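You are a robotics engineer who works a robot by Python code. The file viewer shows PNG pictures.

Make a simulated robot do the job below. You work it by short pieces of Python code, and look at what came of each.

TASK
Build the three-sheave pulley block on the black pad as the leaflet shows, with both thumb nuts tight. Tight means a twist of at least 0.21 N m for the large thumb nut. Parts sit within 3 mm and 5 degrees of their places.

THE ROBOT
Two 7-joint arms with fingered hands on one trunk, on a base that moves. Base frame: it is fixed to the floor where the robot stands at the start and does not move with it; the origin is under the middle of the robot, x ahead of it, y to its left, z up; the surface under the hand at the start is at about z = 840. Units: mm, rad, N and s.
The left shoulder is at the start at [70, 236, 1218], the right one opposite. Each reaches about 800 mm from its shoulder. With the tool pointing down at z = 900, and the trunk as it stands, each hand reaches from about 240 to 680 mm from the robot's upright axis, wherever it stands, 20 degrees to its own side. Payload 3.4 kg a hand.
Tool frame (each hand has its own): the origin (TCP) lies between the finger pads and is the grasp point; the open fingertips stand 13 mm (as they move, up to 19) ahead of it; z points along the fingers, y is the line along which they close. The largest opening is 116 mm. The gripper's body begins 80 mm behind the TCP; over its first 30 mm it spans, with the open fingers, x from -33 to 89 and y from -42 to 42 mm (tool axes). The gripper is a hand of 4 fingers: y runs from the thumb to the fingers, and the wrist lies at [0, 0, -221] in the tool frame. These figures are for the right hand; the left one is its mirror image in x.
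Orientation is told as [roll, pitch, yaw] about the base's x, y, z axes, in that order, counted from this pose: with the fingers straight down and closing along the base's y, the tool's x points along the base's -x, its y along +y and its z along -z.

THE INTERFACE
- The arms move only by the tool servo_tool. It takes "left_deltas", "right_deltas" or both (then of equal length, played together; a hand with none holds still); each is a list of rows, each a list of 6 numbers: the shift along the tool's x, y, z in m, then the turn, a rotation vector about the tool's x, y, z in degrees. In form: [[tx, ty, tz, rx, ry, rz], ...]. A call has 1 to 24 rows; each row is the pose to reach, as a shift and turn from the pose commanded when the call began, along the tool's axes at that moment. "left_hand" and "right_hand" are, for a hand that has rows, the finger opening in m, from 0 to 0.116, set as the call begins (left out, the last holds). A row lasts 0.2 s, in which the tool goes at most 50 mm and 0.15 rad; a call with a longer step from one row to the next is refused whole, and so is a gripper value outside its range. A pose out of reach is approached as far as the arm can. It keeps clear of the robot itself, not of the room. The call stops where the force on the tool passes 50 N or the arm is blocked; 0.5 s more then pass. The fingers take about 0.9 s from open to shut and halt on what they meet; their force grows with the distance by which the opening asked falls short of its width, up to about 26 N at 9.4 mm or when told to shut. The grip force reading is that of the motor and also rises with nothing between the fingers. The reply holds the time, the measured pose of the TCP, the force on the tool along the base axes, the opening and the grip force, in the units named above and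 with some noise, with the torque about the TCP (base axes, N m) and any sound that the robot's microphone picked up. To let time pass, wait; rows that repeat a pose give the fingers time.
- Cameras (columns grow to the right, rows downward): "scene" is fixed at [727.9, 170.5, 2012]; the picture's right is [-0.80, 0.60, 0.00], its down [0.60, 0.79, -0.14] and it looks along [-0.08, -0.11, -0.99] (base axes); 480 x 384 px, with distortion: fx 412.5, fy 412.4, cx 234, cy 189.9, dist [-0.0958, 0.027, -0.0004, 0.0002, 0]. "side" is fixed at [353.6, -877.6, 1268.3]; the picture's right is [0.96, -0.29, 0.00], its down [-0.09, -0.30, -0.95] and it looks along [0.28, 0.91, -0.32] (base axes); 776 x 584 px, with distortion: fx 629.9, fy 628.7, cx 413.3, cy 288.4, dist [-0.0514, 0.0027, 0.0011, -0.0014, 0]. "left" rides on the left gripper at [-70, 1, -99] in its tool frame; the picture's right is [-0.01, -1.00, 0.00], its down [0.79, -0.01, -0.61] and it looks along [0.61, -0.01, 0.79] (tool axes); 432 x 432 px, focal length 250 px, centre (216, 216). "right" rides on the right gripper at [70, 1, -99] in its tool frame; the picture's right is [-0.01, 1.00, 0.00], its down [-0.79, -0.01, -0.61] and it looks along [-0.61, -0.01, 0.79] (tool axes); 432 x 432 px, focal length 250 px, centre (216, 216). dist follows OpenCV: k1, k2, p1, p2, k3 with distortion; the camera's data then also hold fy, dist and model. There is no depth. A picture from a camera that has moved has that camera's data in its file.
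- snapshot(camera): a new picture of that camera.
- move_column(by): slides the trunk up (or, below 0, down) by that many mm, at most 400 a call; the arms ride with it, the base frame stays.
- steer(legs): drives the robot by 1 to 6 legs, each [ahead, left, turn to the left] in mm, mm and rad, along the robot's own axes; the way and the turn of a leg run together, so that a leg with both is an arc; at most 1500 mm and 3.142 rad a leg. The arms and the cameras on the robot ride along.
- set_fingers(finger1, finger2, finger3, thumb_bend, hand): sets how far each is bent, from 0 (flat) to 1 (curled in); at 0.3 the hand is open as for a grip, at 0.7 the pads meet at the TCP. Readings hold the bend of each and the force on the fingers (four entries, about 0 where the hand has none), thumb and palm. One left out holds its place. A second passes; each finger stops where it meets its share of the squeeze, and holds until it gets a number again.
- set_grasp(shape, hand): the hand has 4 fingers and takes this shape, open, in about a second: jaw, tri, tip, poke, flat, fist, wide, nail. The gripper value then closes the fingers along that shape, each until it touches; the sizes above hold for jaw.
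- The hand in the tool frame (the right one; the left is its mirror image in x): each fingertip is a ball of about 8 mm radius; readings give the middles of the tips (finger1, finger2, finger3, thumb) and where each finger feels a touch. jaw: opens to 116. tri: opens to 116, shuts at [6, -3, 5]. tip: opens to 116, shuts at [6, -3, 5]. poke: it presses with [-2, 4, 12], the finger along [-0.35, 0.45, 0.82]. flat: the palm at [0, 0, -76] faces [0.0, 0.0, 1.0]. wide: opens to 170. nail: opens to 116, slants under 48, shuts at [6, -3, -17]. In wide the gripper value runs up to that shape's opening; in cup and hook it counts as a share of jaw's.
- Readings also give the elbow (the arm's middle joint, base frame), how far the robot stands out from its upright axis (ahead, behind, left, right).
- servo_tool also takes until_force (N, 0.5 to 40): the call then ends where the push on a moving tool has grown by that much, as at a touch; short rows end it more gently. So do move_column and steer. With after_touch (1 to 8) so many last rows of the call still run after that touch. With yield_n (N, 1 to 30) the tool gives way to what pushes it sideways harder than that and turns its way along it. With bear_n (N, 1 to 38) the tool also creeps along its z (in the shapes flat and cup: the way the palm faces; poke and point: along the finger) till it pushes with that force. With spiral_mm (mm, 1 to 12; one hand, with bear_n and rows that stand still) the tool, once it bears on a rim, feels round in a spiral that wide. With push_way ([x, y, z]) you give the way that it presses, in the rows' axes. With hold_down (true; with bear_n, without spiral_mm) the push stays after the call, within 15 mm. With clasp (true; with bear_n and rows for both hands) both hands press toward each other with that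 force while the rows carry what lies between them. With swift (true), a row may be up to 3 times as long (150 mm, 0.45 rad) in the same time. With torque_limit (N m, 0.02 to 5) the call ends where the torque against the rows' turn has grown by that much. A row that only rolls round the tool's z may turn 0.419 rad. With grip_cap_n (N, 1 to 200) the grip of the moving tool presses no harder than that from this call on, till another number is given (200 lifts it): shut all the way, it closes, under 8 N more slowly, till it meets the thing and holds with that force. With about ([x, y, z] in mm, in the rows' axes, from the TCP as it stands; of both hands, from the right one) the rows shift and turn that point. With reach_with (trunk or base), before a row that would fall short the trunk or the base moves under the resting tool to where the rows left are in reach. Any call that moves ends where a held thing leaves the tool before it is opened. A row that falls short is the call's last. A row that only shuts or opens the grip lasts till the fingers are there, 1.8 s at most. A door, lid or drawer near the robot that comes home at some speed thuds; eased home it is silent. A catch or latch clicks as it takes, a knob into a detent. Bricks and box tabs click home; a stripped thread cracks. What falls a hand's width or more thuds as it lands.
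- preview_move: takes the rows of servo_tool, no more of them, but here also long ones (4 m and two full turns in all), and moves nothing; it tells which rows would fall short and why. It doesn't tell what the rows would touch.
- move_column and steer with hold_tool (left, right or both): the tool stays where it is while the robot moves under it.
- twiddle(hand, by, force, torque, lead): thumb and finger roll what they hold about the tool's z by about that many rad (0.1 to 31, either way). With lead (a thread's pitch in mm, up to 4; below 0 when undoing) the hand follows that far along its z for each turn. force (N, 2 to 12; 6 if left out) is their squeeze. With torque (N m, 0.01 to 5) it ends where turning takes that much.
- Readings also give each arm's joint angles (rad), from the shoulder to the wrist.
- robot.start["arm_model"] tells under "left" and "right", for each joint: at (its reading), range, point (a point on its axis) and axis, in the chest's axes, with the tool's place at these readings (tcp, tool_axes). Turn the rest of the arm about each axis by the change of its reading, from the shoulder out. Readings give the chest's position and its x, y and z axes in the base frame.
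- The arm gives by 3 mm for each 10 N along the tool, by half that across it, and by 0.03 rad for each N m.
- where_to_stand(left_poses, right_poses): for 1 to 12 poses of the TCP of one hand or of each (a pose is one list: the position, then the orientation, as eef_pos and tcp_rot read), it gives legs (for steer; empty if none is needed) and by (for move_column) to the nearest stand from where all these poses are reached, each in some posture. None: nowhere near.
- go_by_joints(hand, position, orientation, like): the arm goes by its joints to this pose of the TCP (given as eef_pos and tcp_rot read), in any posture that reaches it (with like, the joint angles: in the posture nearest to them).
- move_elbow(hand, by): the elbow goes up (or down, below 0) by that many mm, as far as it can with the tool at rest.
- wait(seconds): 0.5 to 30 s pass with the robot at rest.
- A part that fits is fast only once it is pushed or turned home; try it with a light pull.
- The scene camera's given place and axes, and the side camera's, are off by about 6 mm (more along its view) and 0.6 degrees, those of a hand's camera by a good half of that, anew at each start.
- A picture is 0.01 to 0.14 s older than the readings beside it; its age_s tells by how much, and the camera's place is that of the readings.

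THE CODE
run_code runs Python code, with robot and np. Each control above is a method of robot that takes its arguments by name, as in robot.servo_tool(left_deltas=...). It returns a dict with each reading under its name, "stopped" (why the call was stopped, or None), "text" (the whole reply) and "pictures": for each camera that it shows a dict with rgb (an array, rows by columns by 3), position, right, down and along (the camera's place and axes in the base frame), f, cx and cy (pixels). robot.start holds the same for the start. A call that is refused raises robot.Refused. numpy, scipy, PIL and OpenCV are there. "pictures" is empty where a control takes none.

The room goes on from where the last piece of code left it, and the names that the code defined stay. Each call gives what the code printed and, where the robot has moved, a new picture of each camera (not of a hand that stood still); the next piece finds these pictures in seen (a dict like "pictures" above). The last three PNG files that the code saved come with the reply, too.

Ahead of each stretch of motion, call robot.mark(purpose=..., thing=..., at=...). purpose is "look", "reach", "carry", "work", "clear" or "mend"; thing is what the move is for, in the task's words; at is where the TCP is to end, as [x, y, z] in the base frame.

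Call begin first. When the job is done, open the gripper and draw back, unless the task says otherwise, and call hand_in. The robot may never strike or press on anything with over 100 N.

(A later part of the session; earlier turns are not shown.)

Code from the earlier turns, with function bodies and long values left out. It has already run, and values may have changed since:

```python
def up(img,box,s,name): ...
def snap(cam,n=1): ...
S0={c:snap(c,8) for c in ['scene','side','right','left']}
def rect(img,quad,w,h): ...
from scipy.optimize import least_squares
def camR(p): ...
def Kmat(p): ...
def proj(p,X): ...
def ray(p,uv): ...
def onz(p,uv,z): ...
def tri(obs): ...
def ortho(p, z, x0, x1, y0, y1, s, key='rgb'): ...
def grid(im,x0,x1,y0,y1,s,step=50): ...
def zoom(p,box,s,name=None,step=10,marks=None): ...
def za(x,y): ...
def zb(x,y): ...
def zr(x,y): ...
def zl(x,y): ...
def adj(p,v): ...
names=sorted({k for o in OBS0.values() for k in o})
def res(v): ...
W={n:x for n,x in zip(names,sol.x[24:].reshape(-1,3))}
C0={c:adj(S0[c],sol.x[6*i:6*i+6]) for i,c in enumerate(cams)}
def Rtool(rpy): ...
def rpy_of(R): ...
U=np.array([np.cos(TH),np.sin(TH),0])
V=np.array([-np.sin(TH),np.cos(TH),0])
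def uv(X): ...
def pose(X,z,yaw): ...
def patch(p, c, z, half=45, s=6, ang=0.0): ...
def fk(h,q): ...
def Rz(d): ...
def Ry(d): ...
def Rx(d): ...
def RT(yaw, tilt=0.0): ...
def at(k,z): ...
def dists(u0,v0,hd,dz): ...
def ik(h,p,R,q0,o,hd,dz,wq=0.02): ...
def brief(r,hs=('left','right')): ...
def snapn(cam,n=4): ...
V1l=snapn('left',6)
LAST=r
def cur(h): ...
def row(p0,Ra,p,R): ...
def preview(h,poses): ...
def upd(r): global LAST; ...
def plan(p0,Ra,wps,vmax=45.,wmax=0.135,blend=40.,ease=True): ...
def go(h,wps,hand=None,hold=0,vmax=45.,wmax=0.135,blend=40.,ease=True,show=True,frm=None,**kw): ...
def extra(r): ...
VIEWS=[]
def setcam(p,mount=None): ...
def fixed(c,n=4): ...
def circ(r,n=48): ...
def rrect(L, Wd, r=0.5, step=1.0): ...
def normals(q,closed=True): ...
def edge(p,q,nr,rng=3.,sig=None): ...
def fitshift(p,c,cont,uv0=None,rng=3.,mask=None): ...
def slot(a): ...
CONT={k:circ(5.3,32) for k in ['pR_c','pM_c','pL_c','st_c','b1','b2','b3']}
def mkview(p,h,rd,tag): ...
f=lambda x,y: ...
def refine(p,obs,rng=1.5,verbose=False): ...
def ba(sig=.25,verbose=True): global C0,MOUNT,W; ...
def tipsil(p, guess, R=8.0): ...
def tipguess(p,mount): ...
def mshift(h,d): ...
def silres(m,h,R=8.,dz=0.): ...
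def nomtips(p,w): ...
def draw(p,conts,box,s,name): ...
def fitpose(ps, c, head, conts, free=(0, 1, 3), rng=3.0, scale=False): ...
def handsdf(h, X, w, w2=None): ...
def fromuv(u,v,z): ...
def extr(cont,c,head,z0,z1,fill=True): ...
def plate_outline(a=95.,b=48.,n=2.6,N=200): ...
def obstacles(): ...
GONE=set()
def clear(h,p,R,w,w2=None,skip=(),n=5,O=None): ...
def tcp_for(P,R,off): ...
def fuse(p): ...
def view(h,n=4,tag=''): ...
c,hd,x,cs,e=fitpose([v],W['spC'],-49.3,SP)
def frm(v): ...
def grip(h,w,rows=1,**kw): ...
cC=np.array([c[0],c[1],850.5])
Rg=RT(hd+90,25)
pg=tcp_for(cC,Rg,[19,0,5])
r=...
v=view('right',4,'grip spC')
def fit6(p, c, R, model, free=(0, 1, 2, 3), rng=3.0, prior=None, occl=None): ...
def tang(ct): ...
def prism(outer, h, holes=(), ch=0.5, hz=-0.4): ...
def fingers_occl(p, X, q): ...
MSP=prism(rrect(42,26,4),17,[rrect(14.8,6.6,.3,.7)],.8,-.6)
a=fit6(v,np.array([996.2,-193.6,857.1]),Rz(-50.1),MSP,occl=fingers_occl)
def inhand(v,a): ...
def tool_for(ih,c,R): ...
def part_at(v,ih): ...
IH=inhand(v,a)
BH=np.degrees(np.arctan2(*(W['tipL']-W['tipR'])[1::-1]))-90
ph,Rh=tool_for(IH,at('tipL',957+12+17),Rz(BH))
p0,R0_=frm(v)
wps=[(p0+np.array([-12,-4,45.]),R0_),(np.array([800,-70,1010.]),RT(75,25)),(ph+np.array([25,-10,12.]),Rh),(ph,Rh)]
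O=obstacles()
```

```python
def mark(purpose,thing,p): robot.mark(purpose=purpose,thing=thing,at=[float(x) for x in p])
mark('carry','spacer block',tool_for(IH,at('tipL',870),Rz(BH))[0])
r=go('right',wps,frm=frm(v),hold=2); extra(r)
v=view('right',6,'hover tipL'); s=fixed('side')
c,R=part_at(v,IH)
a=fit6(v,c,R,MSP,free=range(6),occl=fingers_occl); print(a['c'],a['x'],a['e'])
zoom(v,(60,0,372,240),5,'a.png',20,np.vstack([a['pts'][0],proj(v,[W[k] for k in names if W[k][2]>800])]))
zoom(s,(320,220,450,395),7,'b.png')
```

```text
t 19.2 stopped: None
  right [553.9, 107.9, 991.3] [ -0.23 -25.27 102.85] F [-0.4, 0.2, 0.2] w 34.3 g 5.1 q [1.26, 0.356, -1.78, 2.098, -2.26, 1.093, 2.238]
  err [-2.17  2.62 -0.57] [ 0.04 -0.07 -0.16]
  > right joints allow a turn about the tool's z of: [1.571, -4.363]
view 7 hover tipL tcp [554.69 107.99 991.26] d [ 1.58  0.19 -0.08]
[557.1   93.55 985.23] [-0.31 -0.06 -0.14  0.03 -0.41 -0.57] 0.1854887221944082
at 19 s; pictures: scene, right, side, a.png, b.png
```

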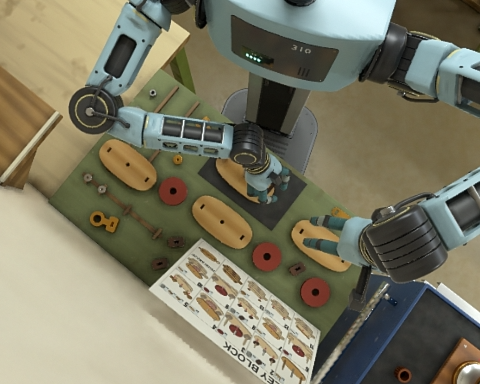

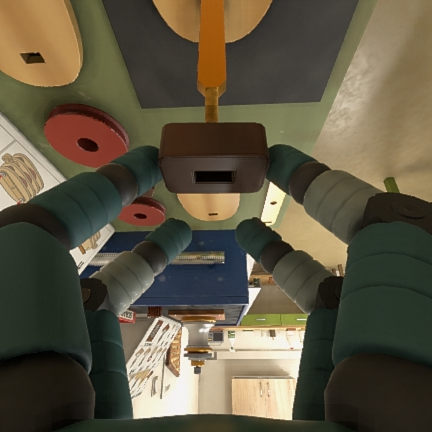

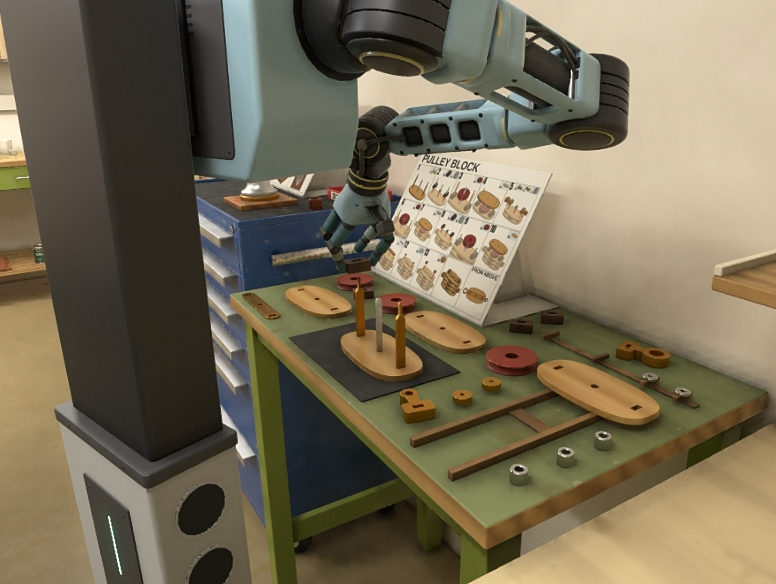

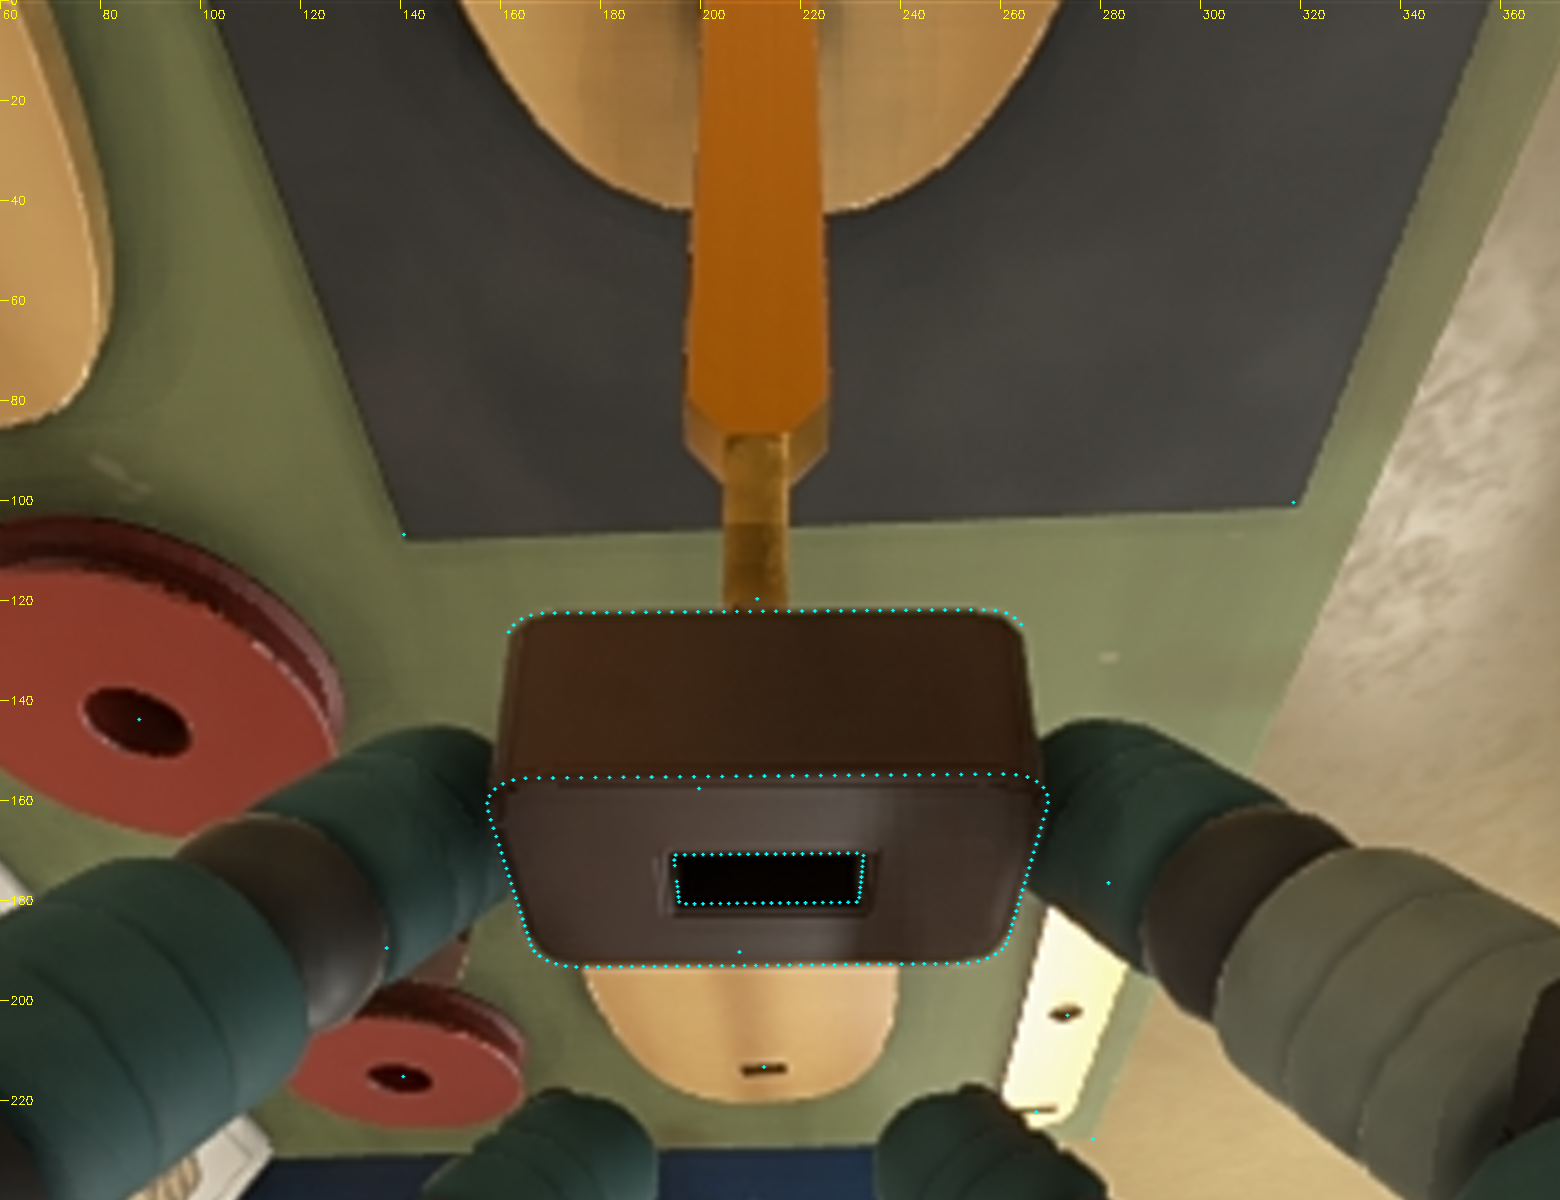

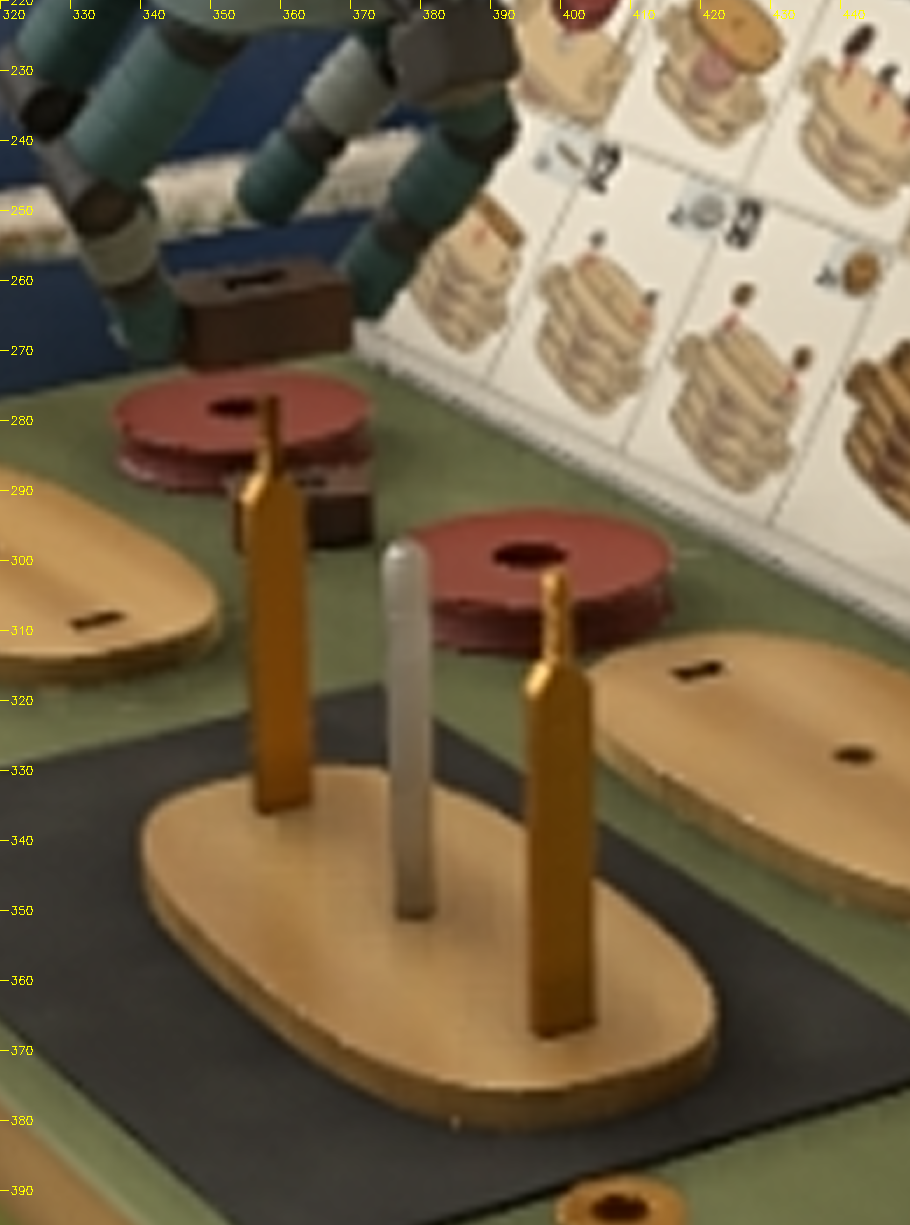

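```python
f=lambda x,y:(60+x/5,y/5)
v['obs']=dict(pad_fl=f(404,542),pad_nl=f(1301,507),shM=f(137,722),shL=f(399,1079),pL_l=f(764,1070),st_c=f(1065,1013),pM_l=(33,57.5))
CONT.update({k:circ(10.3) for k in ['shR','shM','shL']})
refine(v,v['obs'],1.5,True)
VIEWS[5]['obs']=dict(spC=proj(VIEWS[5],[997.29,-194.9,856.91])[0])
sol=ba()
for n in ['spD','pad_nr','axle','tipL','tipR','w1','b1','pL_c','pM_c','pR_c','shM','st_c','n1']: print(n,W[n])
for k in v['obs']: print(k,proj(v,W[k])[0]-v['obs'][k])
# outline of a cheek plate from the loose ones
def radial(p,c,head,z,N=120):
    ct=plate_outline(N=N); X=np.array([c[0],c[1],z])+ct@Rz(head).T; q=proj(p,X); nr=normals(q); off,g=edge(p,q,nr,3.)
    Y=(onz(p,q+nr*off[:,None],z)-[c[0],c[1],z])@Rz(head)
    T=tang(ct); Nn=np.c_[T[:,1],-T[:,0],np.zeros(N)]@Rz(head).T; face=((p['position']-X)*Nn).sum(1)
    return Y[(g>10)&(face<0)]
pts=[]
for p,k in [(V1l,'pL'),(V1l,'pM'),(S0['right'],'pR'),(dict(C0['scene'],f32=S0['scene']['f32']),'pR'),(dict(C0['scene'],f32=S0['scene']['f32']),'pM'),(dict(C0['scene'],f32=S0['scene']['f32']),'pL')]:
    d=W[k+'_l']-W[k+'_r']; hd_=np.degrees(np.arctan2(d[1],d[0]))-90; Y=radial(p,W[k+'_c'],hd_,W[k+'_c'][2]-.3); pts.append(Y)
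    s_=least_squares(lambda x:((np.abs(Y[:,0]/x[1])**x[2]+np.abs(Y[:,1]/x[0])**x[2])**(1/x[2])-1)*60,[95,48,2.6],loss='cauchy',f_scale=.4); print(k,round(hd_,2),np.linalg.norm(d),s_.x,np.median(np.abs(s_.fun)),len(Y))
```

```text
shM [0.27 0.19] 0.983 0.19
shL [ 0.33 -0.11] 0.947 0.14
pL_l [-0.13 -0.23] 0.997 0.17
st_c [0.16 0.06] 0.894 0.12
pM_l [-2.85  0.29] 1.215 0.19
rms 0.4096391869435498
scene [-4.98  3.16 -1.15] [-0.27  0.03  0.07] sd [2.27 2.97 1.33] [0.15 0.11 0.08]
side [ 1.49  3.4  -0.74] [-0.01  0.39 -0.39] sd [1.46 1.28 1.11] [0.05 0.05 0.08]
right [ 0.3  -1.38 10.64] [ 0.16 -0.26  0.11] sd [0.44 0.38 0.64] [0.07 0.09 0.08]
left [ 0.72 -3.59  0.98] [ 0.06 -0.08 -0.02] sd [0.51 0.41 0.71] [0.1  0.1  0.09]
0 right hover spC [-0.35 -0.16 -0.15] [-0.01  0.01 -0.01]
1 right start [ 0.05  0.56 -0.04] [ 0.03  0.02 -0.01]
2 left start [-0.07 -0.52  0.68] [-0.03  0.    0.01]
3 right stand [0.31 0.21 0.27] [ 0.01 -0.04 -0.01]
4 left stand [-0.05 -0.06  0.02] [ 0.01  0.02 -0.01]
5 right pre spC [-0.17 -0.07 -0.18] [-0.  0.  0.]
7 right hover tipL [ 0.37 -0.   -0.57] [ 0.   -0.01  0.05]
spD [616.49 318.32 856.46]
pad_nr [ 514.33 -112.35  841.73]
axle [574.15  22.42 940.83]
tipL [558.65  90.88 957.07]
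tipR [589.22 -47.38 957.11]
w1 [ 924.41 -193.89  854.63]
b1 [ 640.22 -341.88  855.65]
pL_c [519.68 310.57 848.89]
pM_c [704.34  87.59 848.91]
pR_c [ 822.93 -205.71  861.11]
shM [663.24 240.04 855.25]
st_c [409.78 330.16 843.48]
n1 [ 645.59 -155.96  853.31]
pad_fl [-0.12 -0.64]
pad_nl [-0.83 -0.58]
shM [ 0.01 -0.36]
shL [ 0.11 -0.25]
pL_l [-0.01 -0.28]
st_c [ 0.16 -0.3 ]
pM_l [-0.3  -0.37]
pL 18.05 141.58690215515406 [94.99 44.96  2.72] 0.20059764773662447 81
pM 15.19 141.99874425862782 [95.5  46.24  2.79] 0.26054356173679905 78
pR 14.92 142.31230997315058 [95.92 46.31  2.67] 0.36292210687944637 66
pR 14.92 142.31230997315058 [95.24 45.85  2.78] 0.24525460735376647 73
pM 15.19 141.99874425862782 [95.06 46.12  2.69] 0.47642342496047485 104
pL 18.05 141.58690215515406 [94.9  44.74  2.8 ] 0.2798002523653331 70
at 19 s; pictures: none, as the robot has not moved
```

```python
PO=plate_outline(95.25,45.9,2.75,400)
def resample(ct,step):
    c2=np.vstack([ct,ct[:1]]); s=np.r_[0,np.cumsum(np.linalg.norm(np.diff(c2,axis=0),axis=1))]; t=np.linspace(0,s[-1],int(s[-1]/step),endpoint=False)
    return np.c_[np.interp(t,s,c2[:,0]),np.interp(t,s,c2[:,1]),np.interp(t,s,c2[:,2])]
PO=resample(plate_outline(95.25,45.9,2.75,2000),2.5)
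PD=dict(w=13.8,t=5.6,zs=82.,zn=87.5,rs=2.9,zt=106.3,ra=4.9,za=90.)
def line(a,b,step=2.):
    a=np.array(a,float);b=np.array(b,float); n=max(2,int(np.linalg.norm(b-a)/step)); t=(np.arange(n)+.5)/n
    return a+t[:,None]*(b-a),np.tile((b-a)/np.linalg.norm(b-a),(n,1))
def cylsil(c,r,z0,z1,cam,step=2.):
    d=np.array(cam[:2])-c; L=np.linalg.norm(d); d/=L; n=np.array([-d[1],d[0]]); a=np.arccos(min(r/L,1)); out=[]
    for sg in [1,-1]:
        q=c+r*(np.cos(a)*d+sg*np.sin(a)*n); out.append(line([*q,z0],[*q,z1],step))
    return out
def postedges(y,cam,z0,D):
    cs=np.array([[sx*D['w']/2,y+sy*D['t']/2] for sx in(1,-1) for sy in (1,-1)]); d=np.array([0,y])-cam[:2]
    a=[np.arctan2(np.cross(d,c-cam[:2]),d@(c-cam[:2])) for c in cs]; out=[]
    if z0<D['zs']-4:
        for i in (np.argmin(a),np.argmax(a)): out.append(line([*cs[i],z0+1],[*cs[i],D['zs']-2]))
    out+=cylsil(np.array([0,y]),D['rs'],max(z0+1,D['zn']+4),D['zt']-2,cam,1.)
    return out
def blockmodel(z0=0.,outline=True,posts=(71,-71),axle=True,D=PD,ztop=0.):
    def m(cam):
        P=[];T=[];Wt=[]
        if outline:
            a,b,c=prism(PO,9,ch=.8)(cam-[0,0,ztop]); P.append(a+[0,0,ztop]);T.append(b);Wt.append(c*.7)
        L=[]
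        for y in posts: L+=postedges(y,cam,z0,D)
        if axle and z0<D['za']-4: L+=cylsil(np.zeros(2),D['ra'],z0+3,D['za']-3,cam)
        for a,b in L: P.append(a);T.append(b);Wt.append(np.ones(len(a)))
        return np.vstack(P),np.vstack(T),np.concatenate(Wt)
    return m
BC=np.array([574.1,22.1,850.7]); BH=12.5
sv=fixed('side'); sc0=dict(C0['scene'],f32=S0['scene']['f32'],rgb=S0['scene']['rgb'])
def occ(p,X,q):
    return fingers_occl(p,X,q) if 'tips' in p and 'tp' in p and p.get('cam') in('left','right') else np.ones(len(X))
for nm,p in [('start r',S0['right']),('stand l',V1l),('side',sv),('scene',sc0)]:
    b=fit6(p,BC,Rz(BH),blockmodel(),free=(0,1,3),rng=2,occl=occ); print(nm,b['c'],b['head'],b['e'])
    if nm=='start r': zoom(p,(285,55,432,165),9,'a.png',20,b['pts'][0])
    if nm=='side': zoom(p,(330,265,450,395),9,'b.png',20,b['pts'][0])
b=fit6(v,BC,Rz(BH),blockmodel(posts=(71,),axle=False),free=(0,1),rng=2,occl=lambda p,X,q:(q[:,1]<119)*1.); print(b['c'],b['head'],b['e'])
post=np.vstack([line([sx*PD['w']/2,71+sy*PD['t']/2,PD['zs']],[sx*3,71+sy*PD['t']/2,PD['zn']],.5)[0] for sx in(1,-1) for sy in (1,-1)])
zoom(v,(140,0,290,130),10,'c.png',10,np.vstack([b['pts'][0],proj(v,b['c']+post@b['R'].T)]))
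```

```text
start r [575.61  23.79 850.7 ] 12.953064658420773 0.14831784984720148
stand l [574.45  20.27 850.7 ] 12.331931543374855 0.2147564881432969
side [575.15  24.71 850.7 ] 12.292281958076648 0.1921291569283634
scene [574.23  21.38 850.7 ] 12.409617521448588 0.10552638290802485
[574.19  23.27 850.7 ] 12.499999999999998 0.25726392426720784
at 19 s; pictures: a.png, b.png, c.png
```

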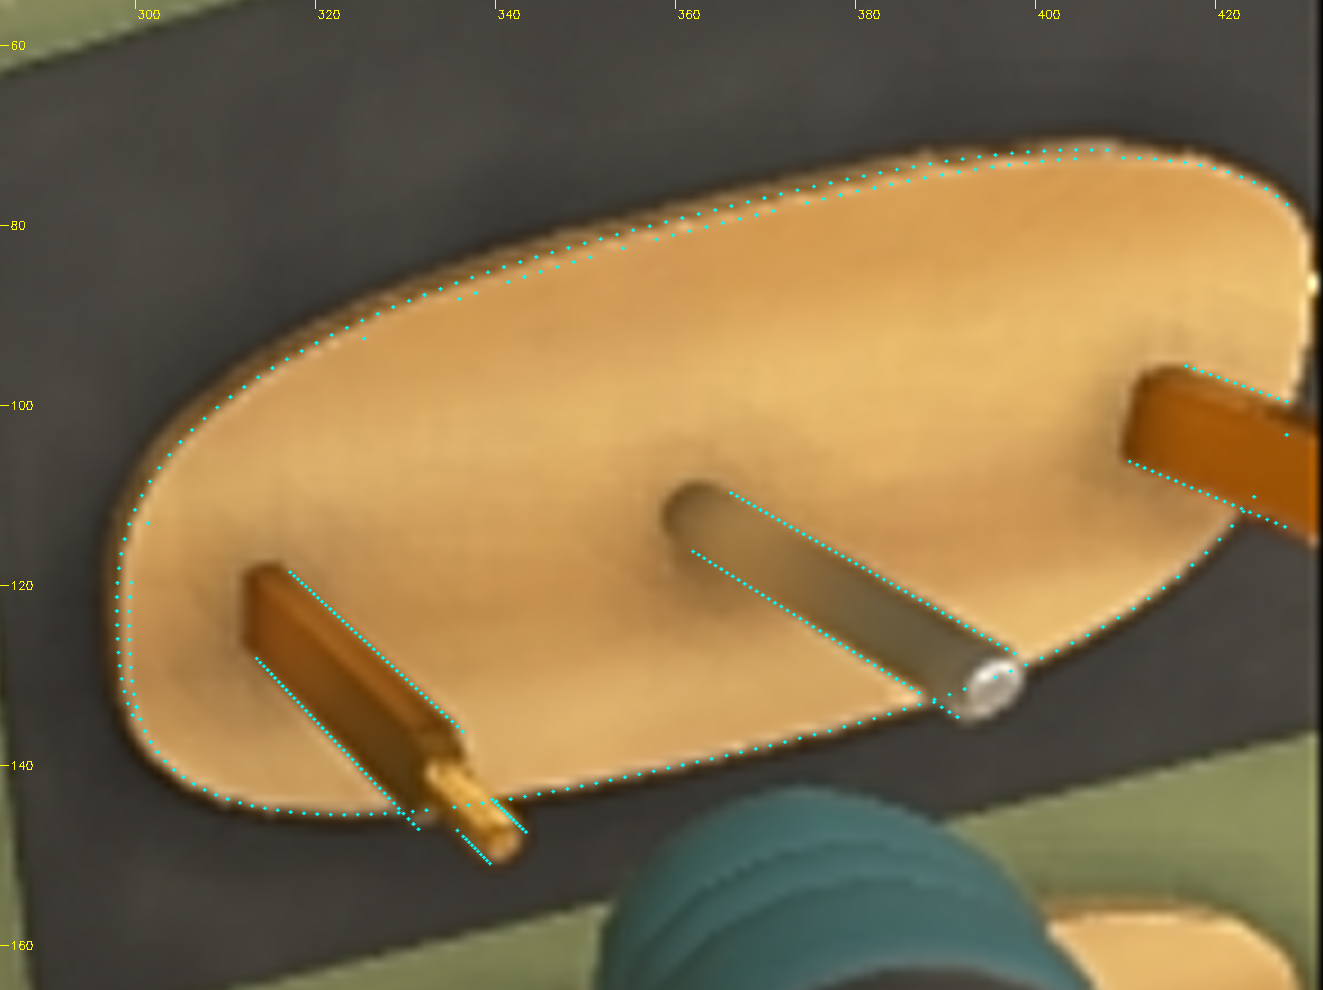

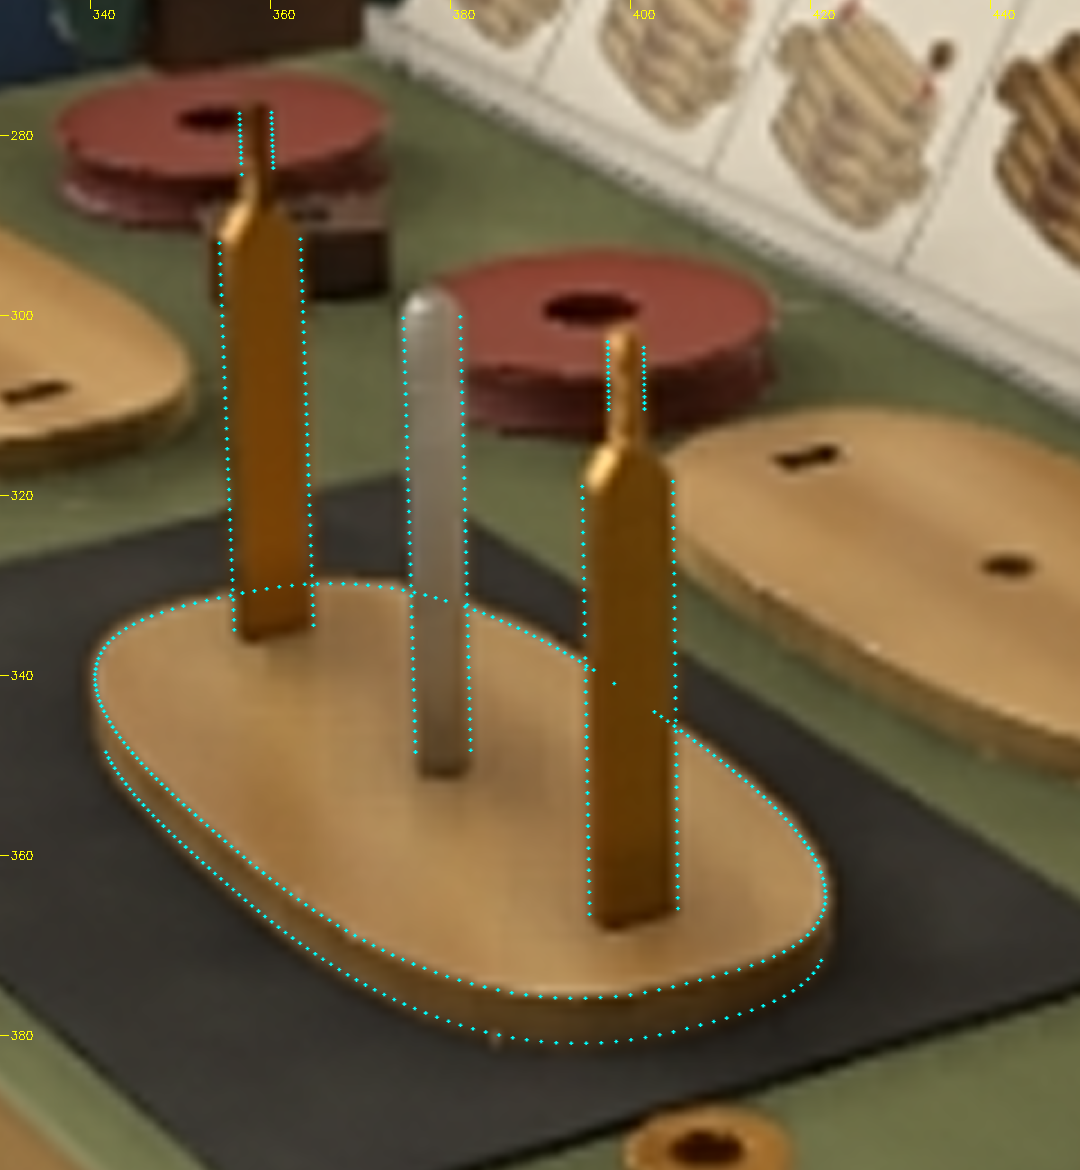

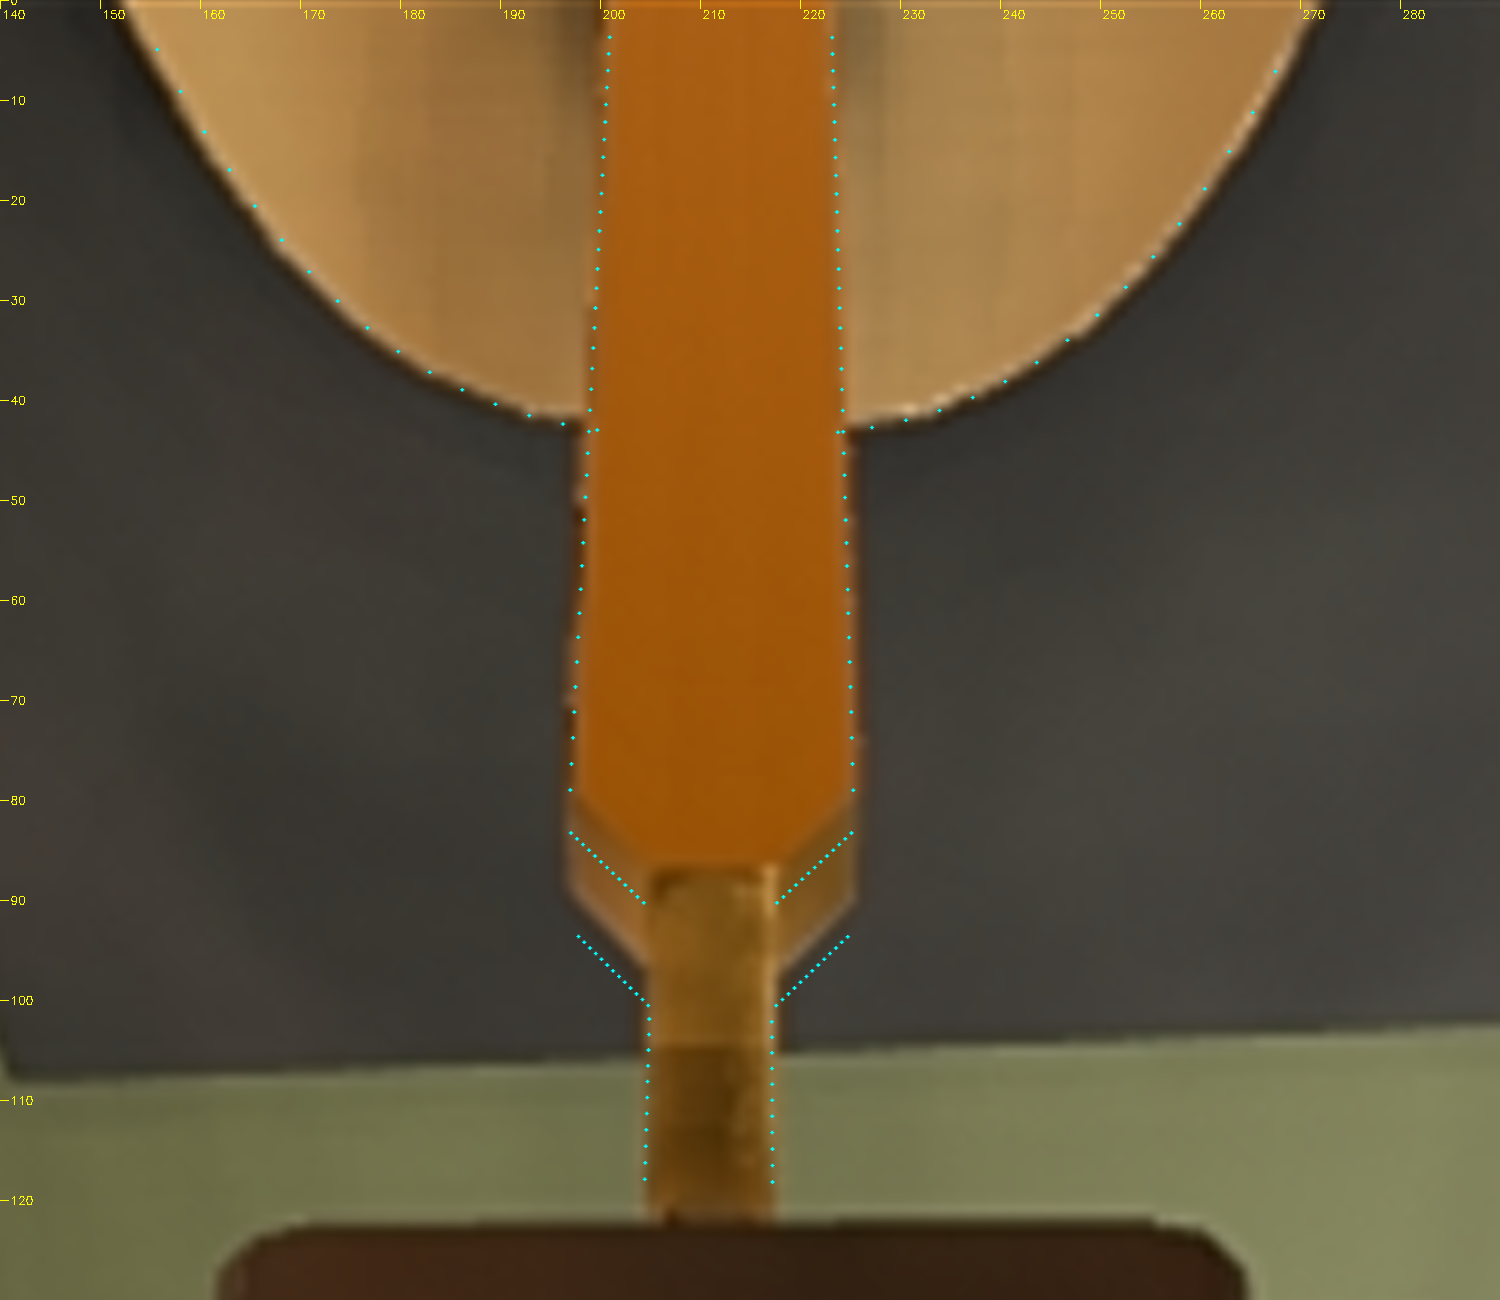

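```python
PD.update(w=14.,t=6.,zs=80.2,zn=85.7,rs=3.,ra=4.9)
T=np.array([558.75,92.25])
p1,R1=tool_for(IH,[*T,957+5+17],Rz(BH)); p2,_=tool_for(IH,[*T,957-14+17],Rz(BH))
r=go('right',[(p1,R1),(p2,R1)],frm=frm(v),vmax=4.5,blend=2,ease=False,until_force=3); extra(r)
v=view('right',4,'on stud')
c,R=part_at(v,IH); a=fit6(v,c,R,MSP,free=range(6),occl=fingers_occl); print(a['c'],a['x'],a['e'])
zoom(v,(110,20,320,220),6,'a.png',20,a['pts'][0])
```

```text
t 21.1 stopped: None
  right [556.7, 105.0, 966.4] [  0.29 -25.1  102.67] F [0.3, 1.7, -0.1] w 34.2 g 3.8 q [1.216, 0.368, -1.813, 2.061, -2.302, 1.054, 2.217]
  err [ 0.7  -1.63  0.53] [-0.24  0.34 -0.09]
  > right joints allow a turn about the tool's z of: [1.571, -4.189]
view 8 on stud tcp [557.58 104.92 966.82] d [ 1.76 -0.16  0.84]
[560.26  90.86 960.78] [-0.01  0.36 -0.22  1.23  0.72  0.42] 0.23613726629586523
at 21 s; pictures: scene, right, side, a.png
```

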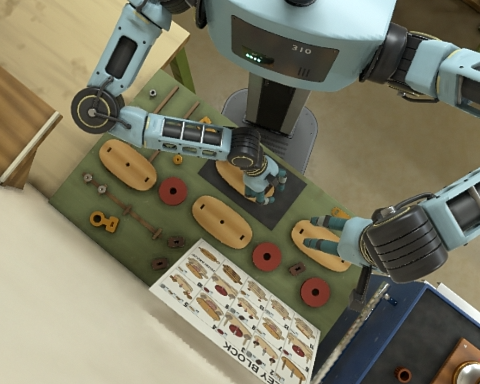

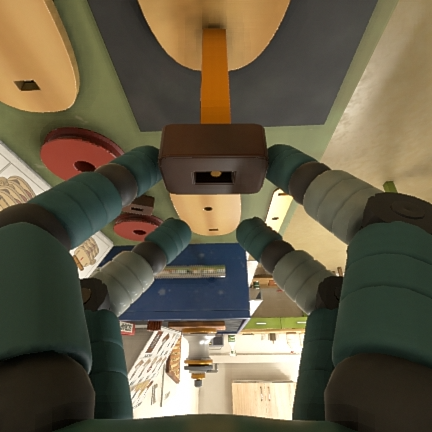

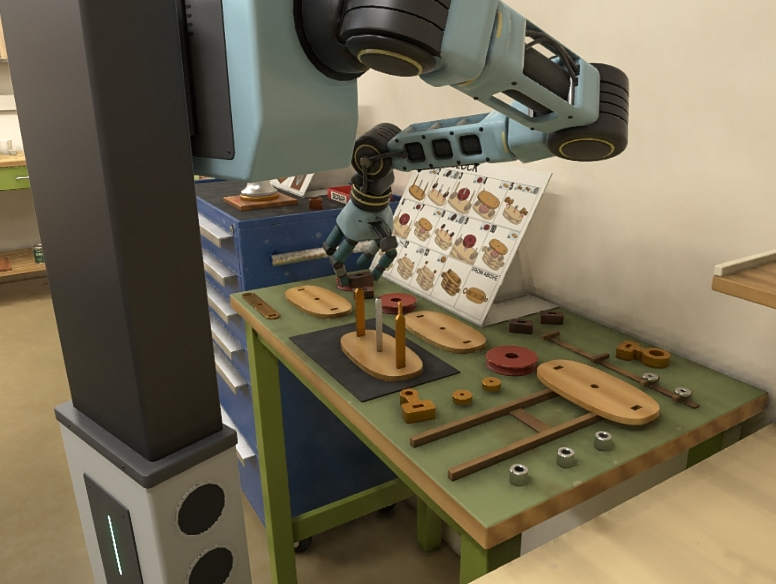

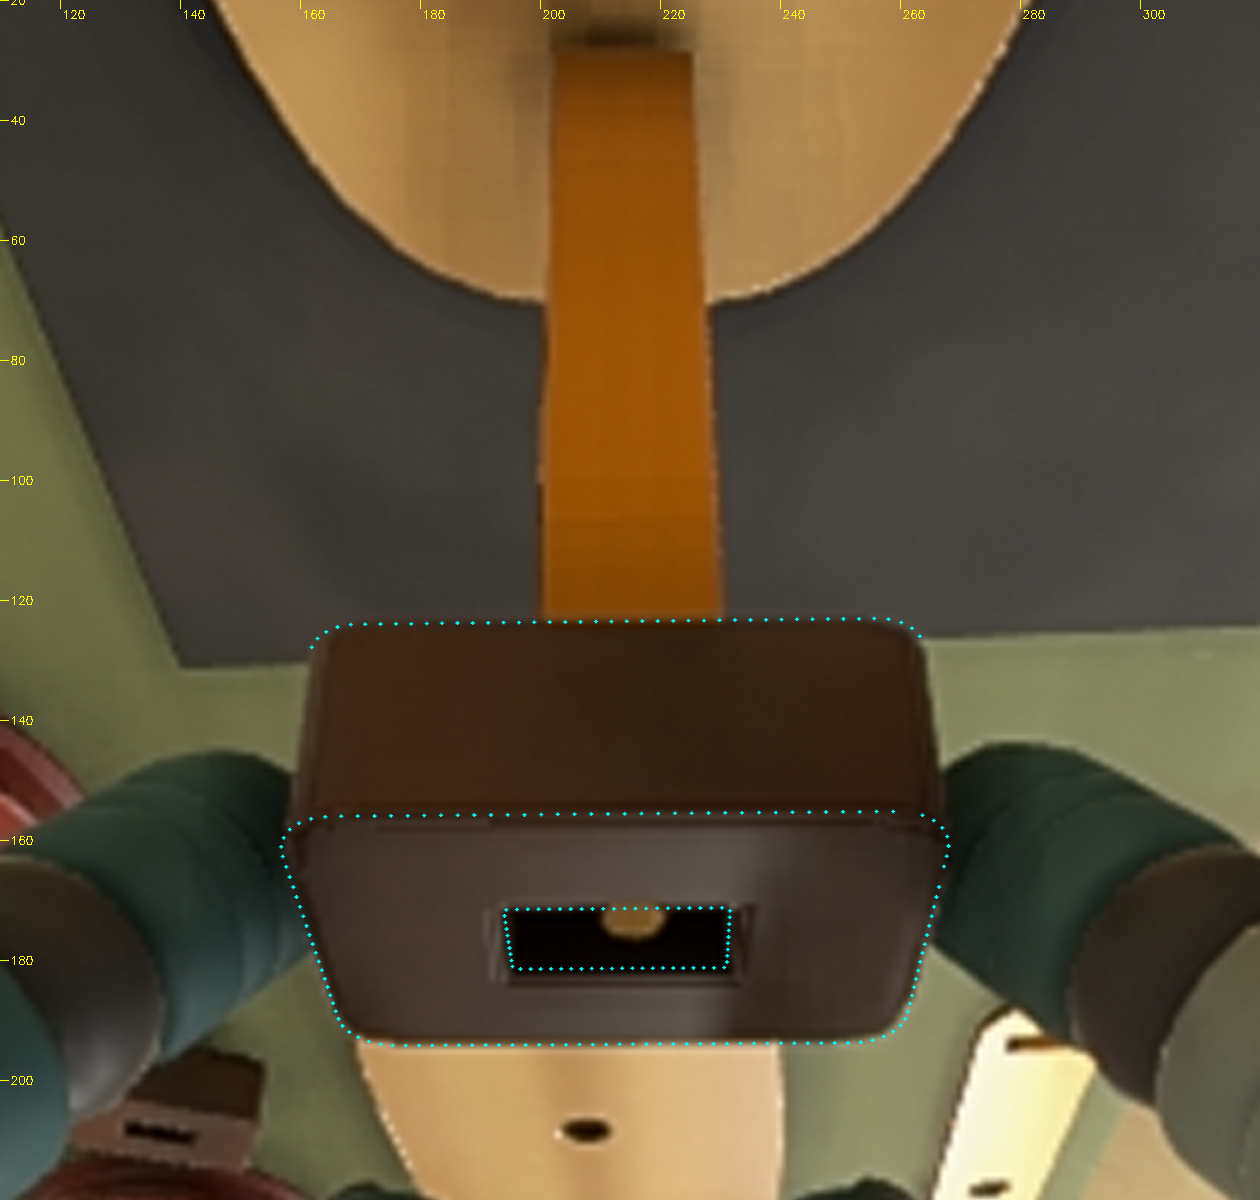

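```python
b=fit6(v,BC,Rz(BH),blockmodel(posts=(71,),axle=False),free=(0,1),rng=2,occl=lambda p,X,q:(q[:,1]<119)*1.); print(b['c'],b['c']+Rz(BH)@[0,71,0])
p0,Ra=frm(v)
d=-0.5*U+0.5*V
r=go('right',[(p0+d+[0,0,-5],Ra),(p0+d+[0,0,872.5-960.8],Ra)],frm=frm(v),vmax=5,blend=2,ease=False,until_force=4); extra(r)
v=view('right',4,'down')
c,R=part_at(v,IH); a=fit6(v,c,R,MSP,free=range(6),occl=fingers_occl); print(a['c'],a['x'],a['e'])
s=fixed('side'); zoom(s,(320,260,450,395),7,'a.png')
```

```text
[573.95  24.23 850.7 ] [558.59  93.55 850.7 ]
t 25.1 stopped: None
  right [558.0, 105.2, 878.4] [  0.23 -24.87 102.67] F [-1.8, -0.2, 1.3] w 34.2 g 4.0 q [1.068, 0.311, -1.922, 1.836, -2.457, 0.888, 2.201]
  err [ 1.03 -0.07 -0.12] [-0.15 -0.1  -0.01]
  > right joints allow a turn about the tool's z of: [1.571, -6.283]
view 9 down tcp [558.19 105.75 878.58] d [0.38 1.09 0.35]
[560.21  91.55 872.34] [-0.68  0.24 -0.46  0.3  -0.29 -0.65] 0.20097574232528942
at 25 s; pictures: scene, right, side, a.png
```

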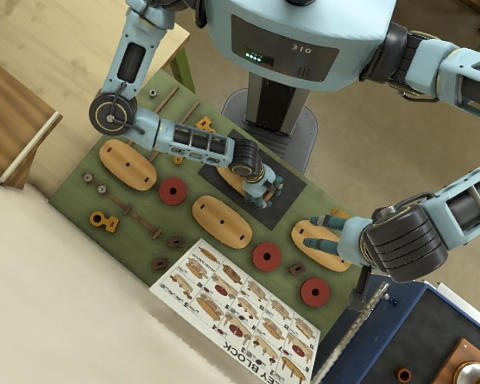

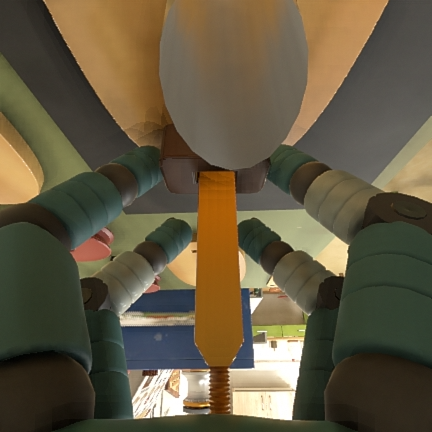

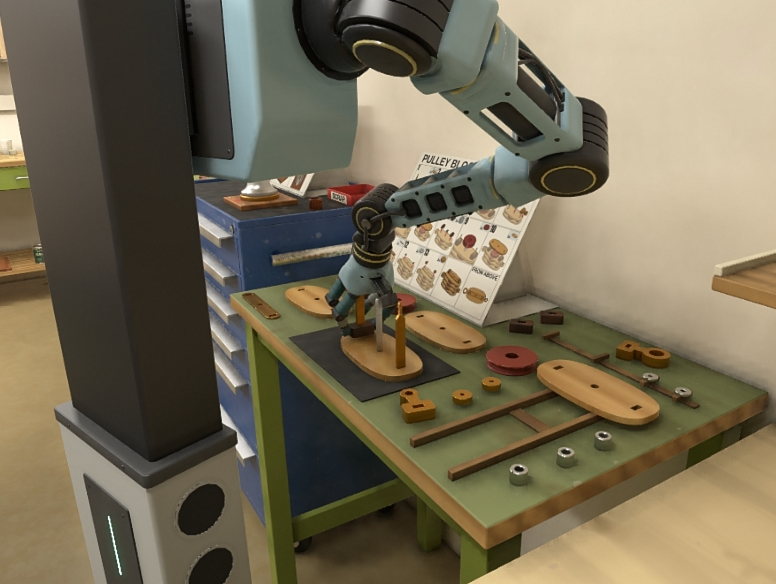

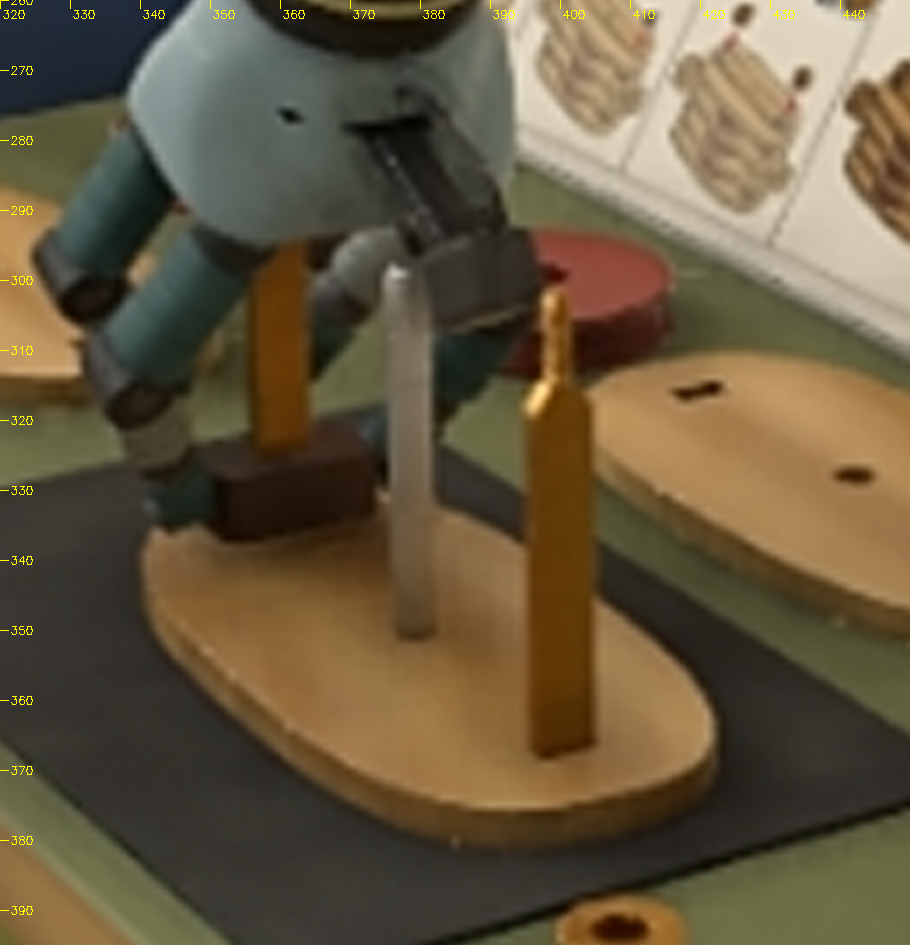

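```python
p0,Ra=frm(v)
mark('clear','spacer block',p0+[0,0,110])
def release(h,w,wps,frm_,wait=1,**kw):
    p0,Ra=frm_; path=[(p0,Ra)]*wait+plan(p0,Ra,wps,**kw)
    r=upd(robot.servo_tool(**{h+'_deltas':[row(p0,Ra,p,R) for p,R in path],h+'_hand':w/1000})); brief(r,[h]); extra(r); return r
Rb=RT(15,0); cb=np.array([W['b1'][0],W['b1'][1],850.5]); pb=tcp_for(cb,Rb,[19,0,5])
print(clear('right',pb,Rb,32))
up_=(p0+[0,0,112],Ra)
wps=[(p0+np.array([20,-90,125]),RT(85,18)),(pb+[0,10,90],RT(20,0)),(pb+[0,0,30],Rb)]
print(preview('right',[up_]+wps+[(pb,Rb)]))
O=obstacles()
print(min([clear('right',p,R,50,n=1,O=O) for p,R in plan(*up_,wps) if clear('right',p,R,50,n=1,O=O)]))
```

```text
[(6.0, 'b1', 'dist+1+1'), (18.0, 'b2', 'dist-1-1'), (77.2, 'b3', 'dist-1-1'), (108.7, 'e_s', 'prox+1+1'), (112.0, 'n1', 'prox-1+1')]
right hand would fall short: row 3, 4, 5 (row 3: joint 4 at its end (1 is at the shoulder); short by 299.0 mm and 0.977 rad; another posture of the arm reaches the last pose; with reach_with the robot looks for a place from which the rows are in reach)
right fingertips at the last pose, as now bent (base frame): [[634.0, -315.0, 849.0], [673.0, -314.0, 851.0], [683.0, -350.0, 851.0], [648.0, -367.0, 850.0]]
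[(25.2, 'tipR', 'dist-1+1')]
at 25 s; pictures: scene, side
```

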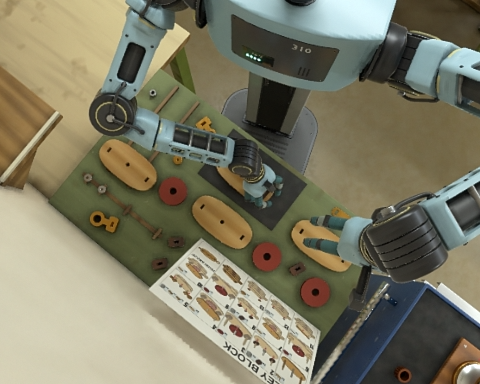

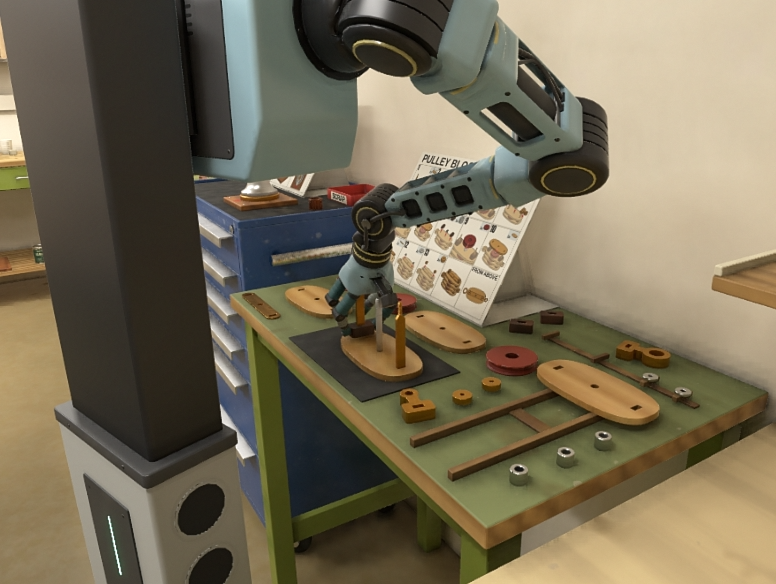

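```python
def shoulder(h):
    return np.array(LAST['chest position'])+np.array(LAST['chest axes']).T@np.array([66.6,236 if h=='left' else -236,0])
def check(h,frm_,wps,w,w2=None,skip=(),pre=(),**kw):
    path=list(pre)+plan(*frm_,wps,**kw); O=obstacles(); sh=shoulder(h)
    d=[np.linalg.norm(p+R@np.array([0,0,-221.])-sh) for p,R in path]
    cl=sorted([(c[0],i) for i,(p,R) in enumerate(path) for c in [clear(h,p,R,w,w2,skip=skip,n=1,O=O)] if c])[:3]
    print(len(path),'rows; reach',int(min(d)),int(max(d)),'clear',cl)
    sub=path if len(path)<=24 else [path[i] for i in np.linspace(0,len(path)-1,24).round().astype(int)]
    print(preview(h,sub).split('\n')[0])
Rb=RT(194.8,20); pb=tcp_for(cb,Rb,[19,0,5])
wps=[(fromuv(640,-230,1000),RT(140,20)),(pb+U*25+V*40+[0,0,60],RT(190,20)),(pb+U*6+[0,0,28],Rb)]
check('right',up_,wps,50,pre=[up_])
print(clear('right',pb,Rb,32))
R=RT(192.5,20); print(clear('right',tcp_for(at('axle',861.2),R,[19,0,5]),R,32))
```

```text
15 rows; reach 273 341 clear [((24.8, 'b1', 'dist+1-1'), 14), ((26.4, 'b1', 'dist+1+1'), 13), ((26.9, 'tipL', 'dist+1+1'), 0)]
every row is in reach
[(6.0, 'b1', 'dist+1+1'), (51.3, 'b2', 'dist+1+1'), (72.5, 'b3', 'cam'), (93.4, 'pR', 'cam'), (109.2, 'e_s', 'prox+1-1')]
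[(8.5, 'axle', 'body'), (10.2, 'tipL', 'prox+1-1'), (11.3, 'tipR', 'prox+1+1'), (82.5, 'pM', 'dist+1-1'), (98.4, 'e_r', 'prox-1+1')]
at 25 s; pictures: scene, side
```

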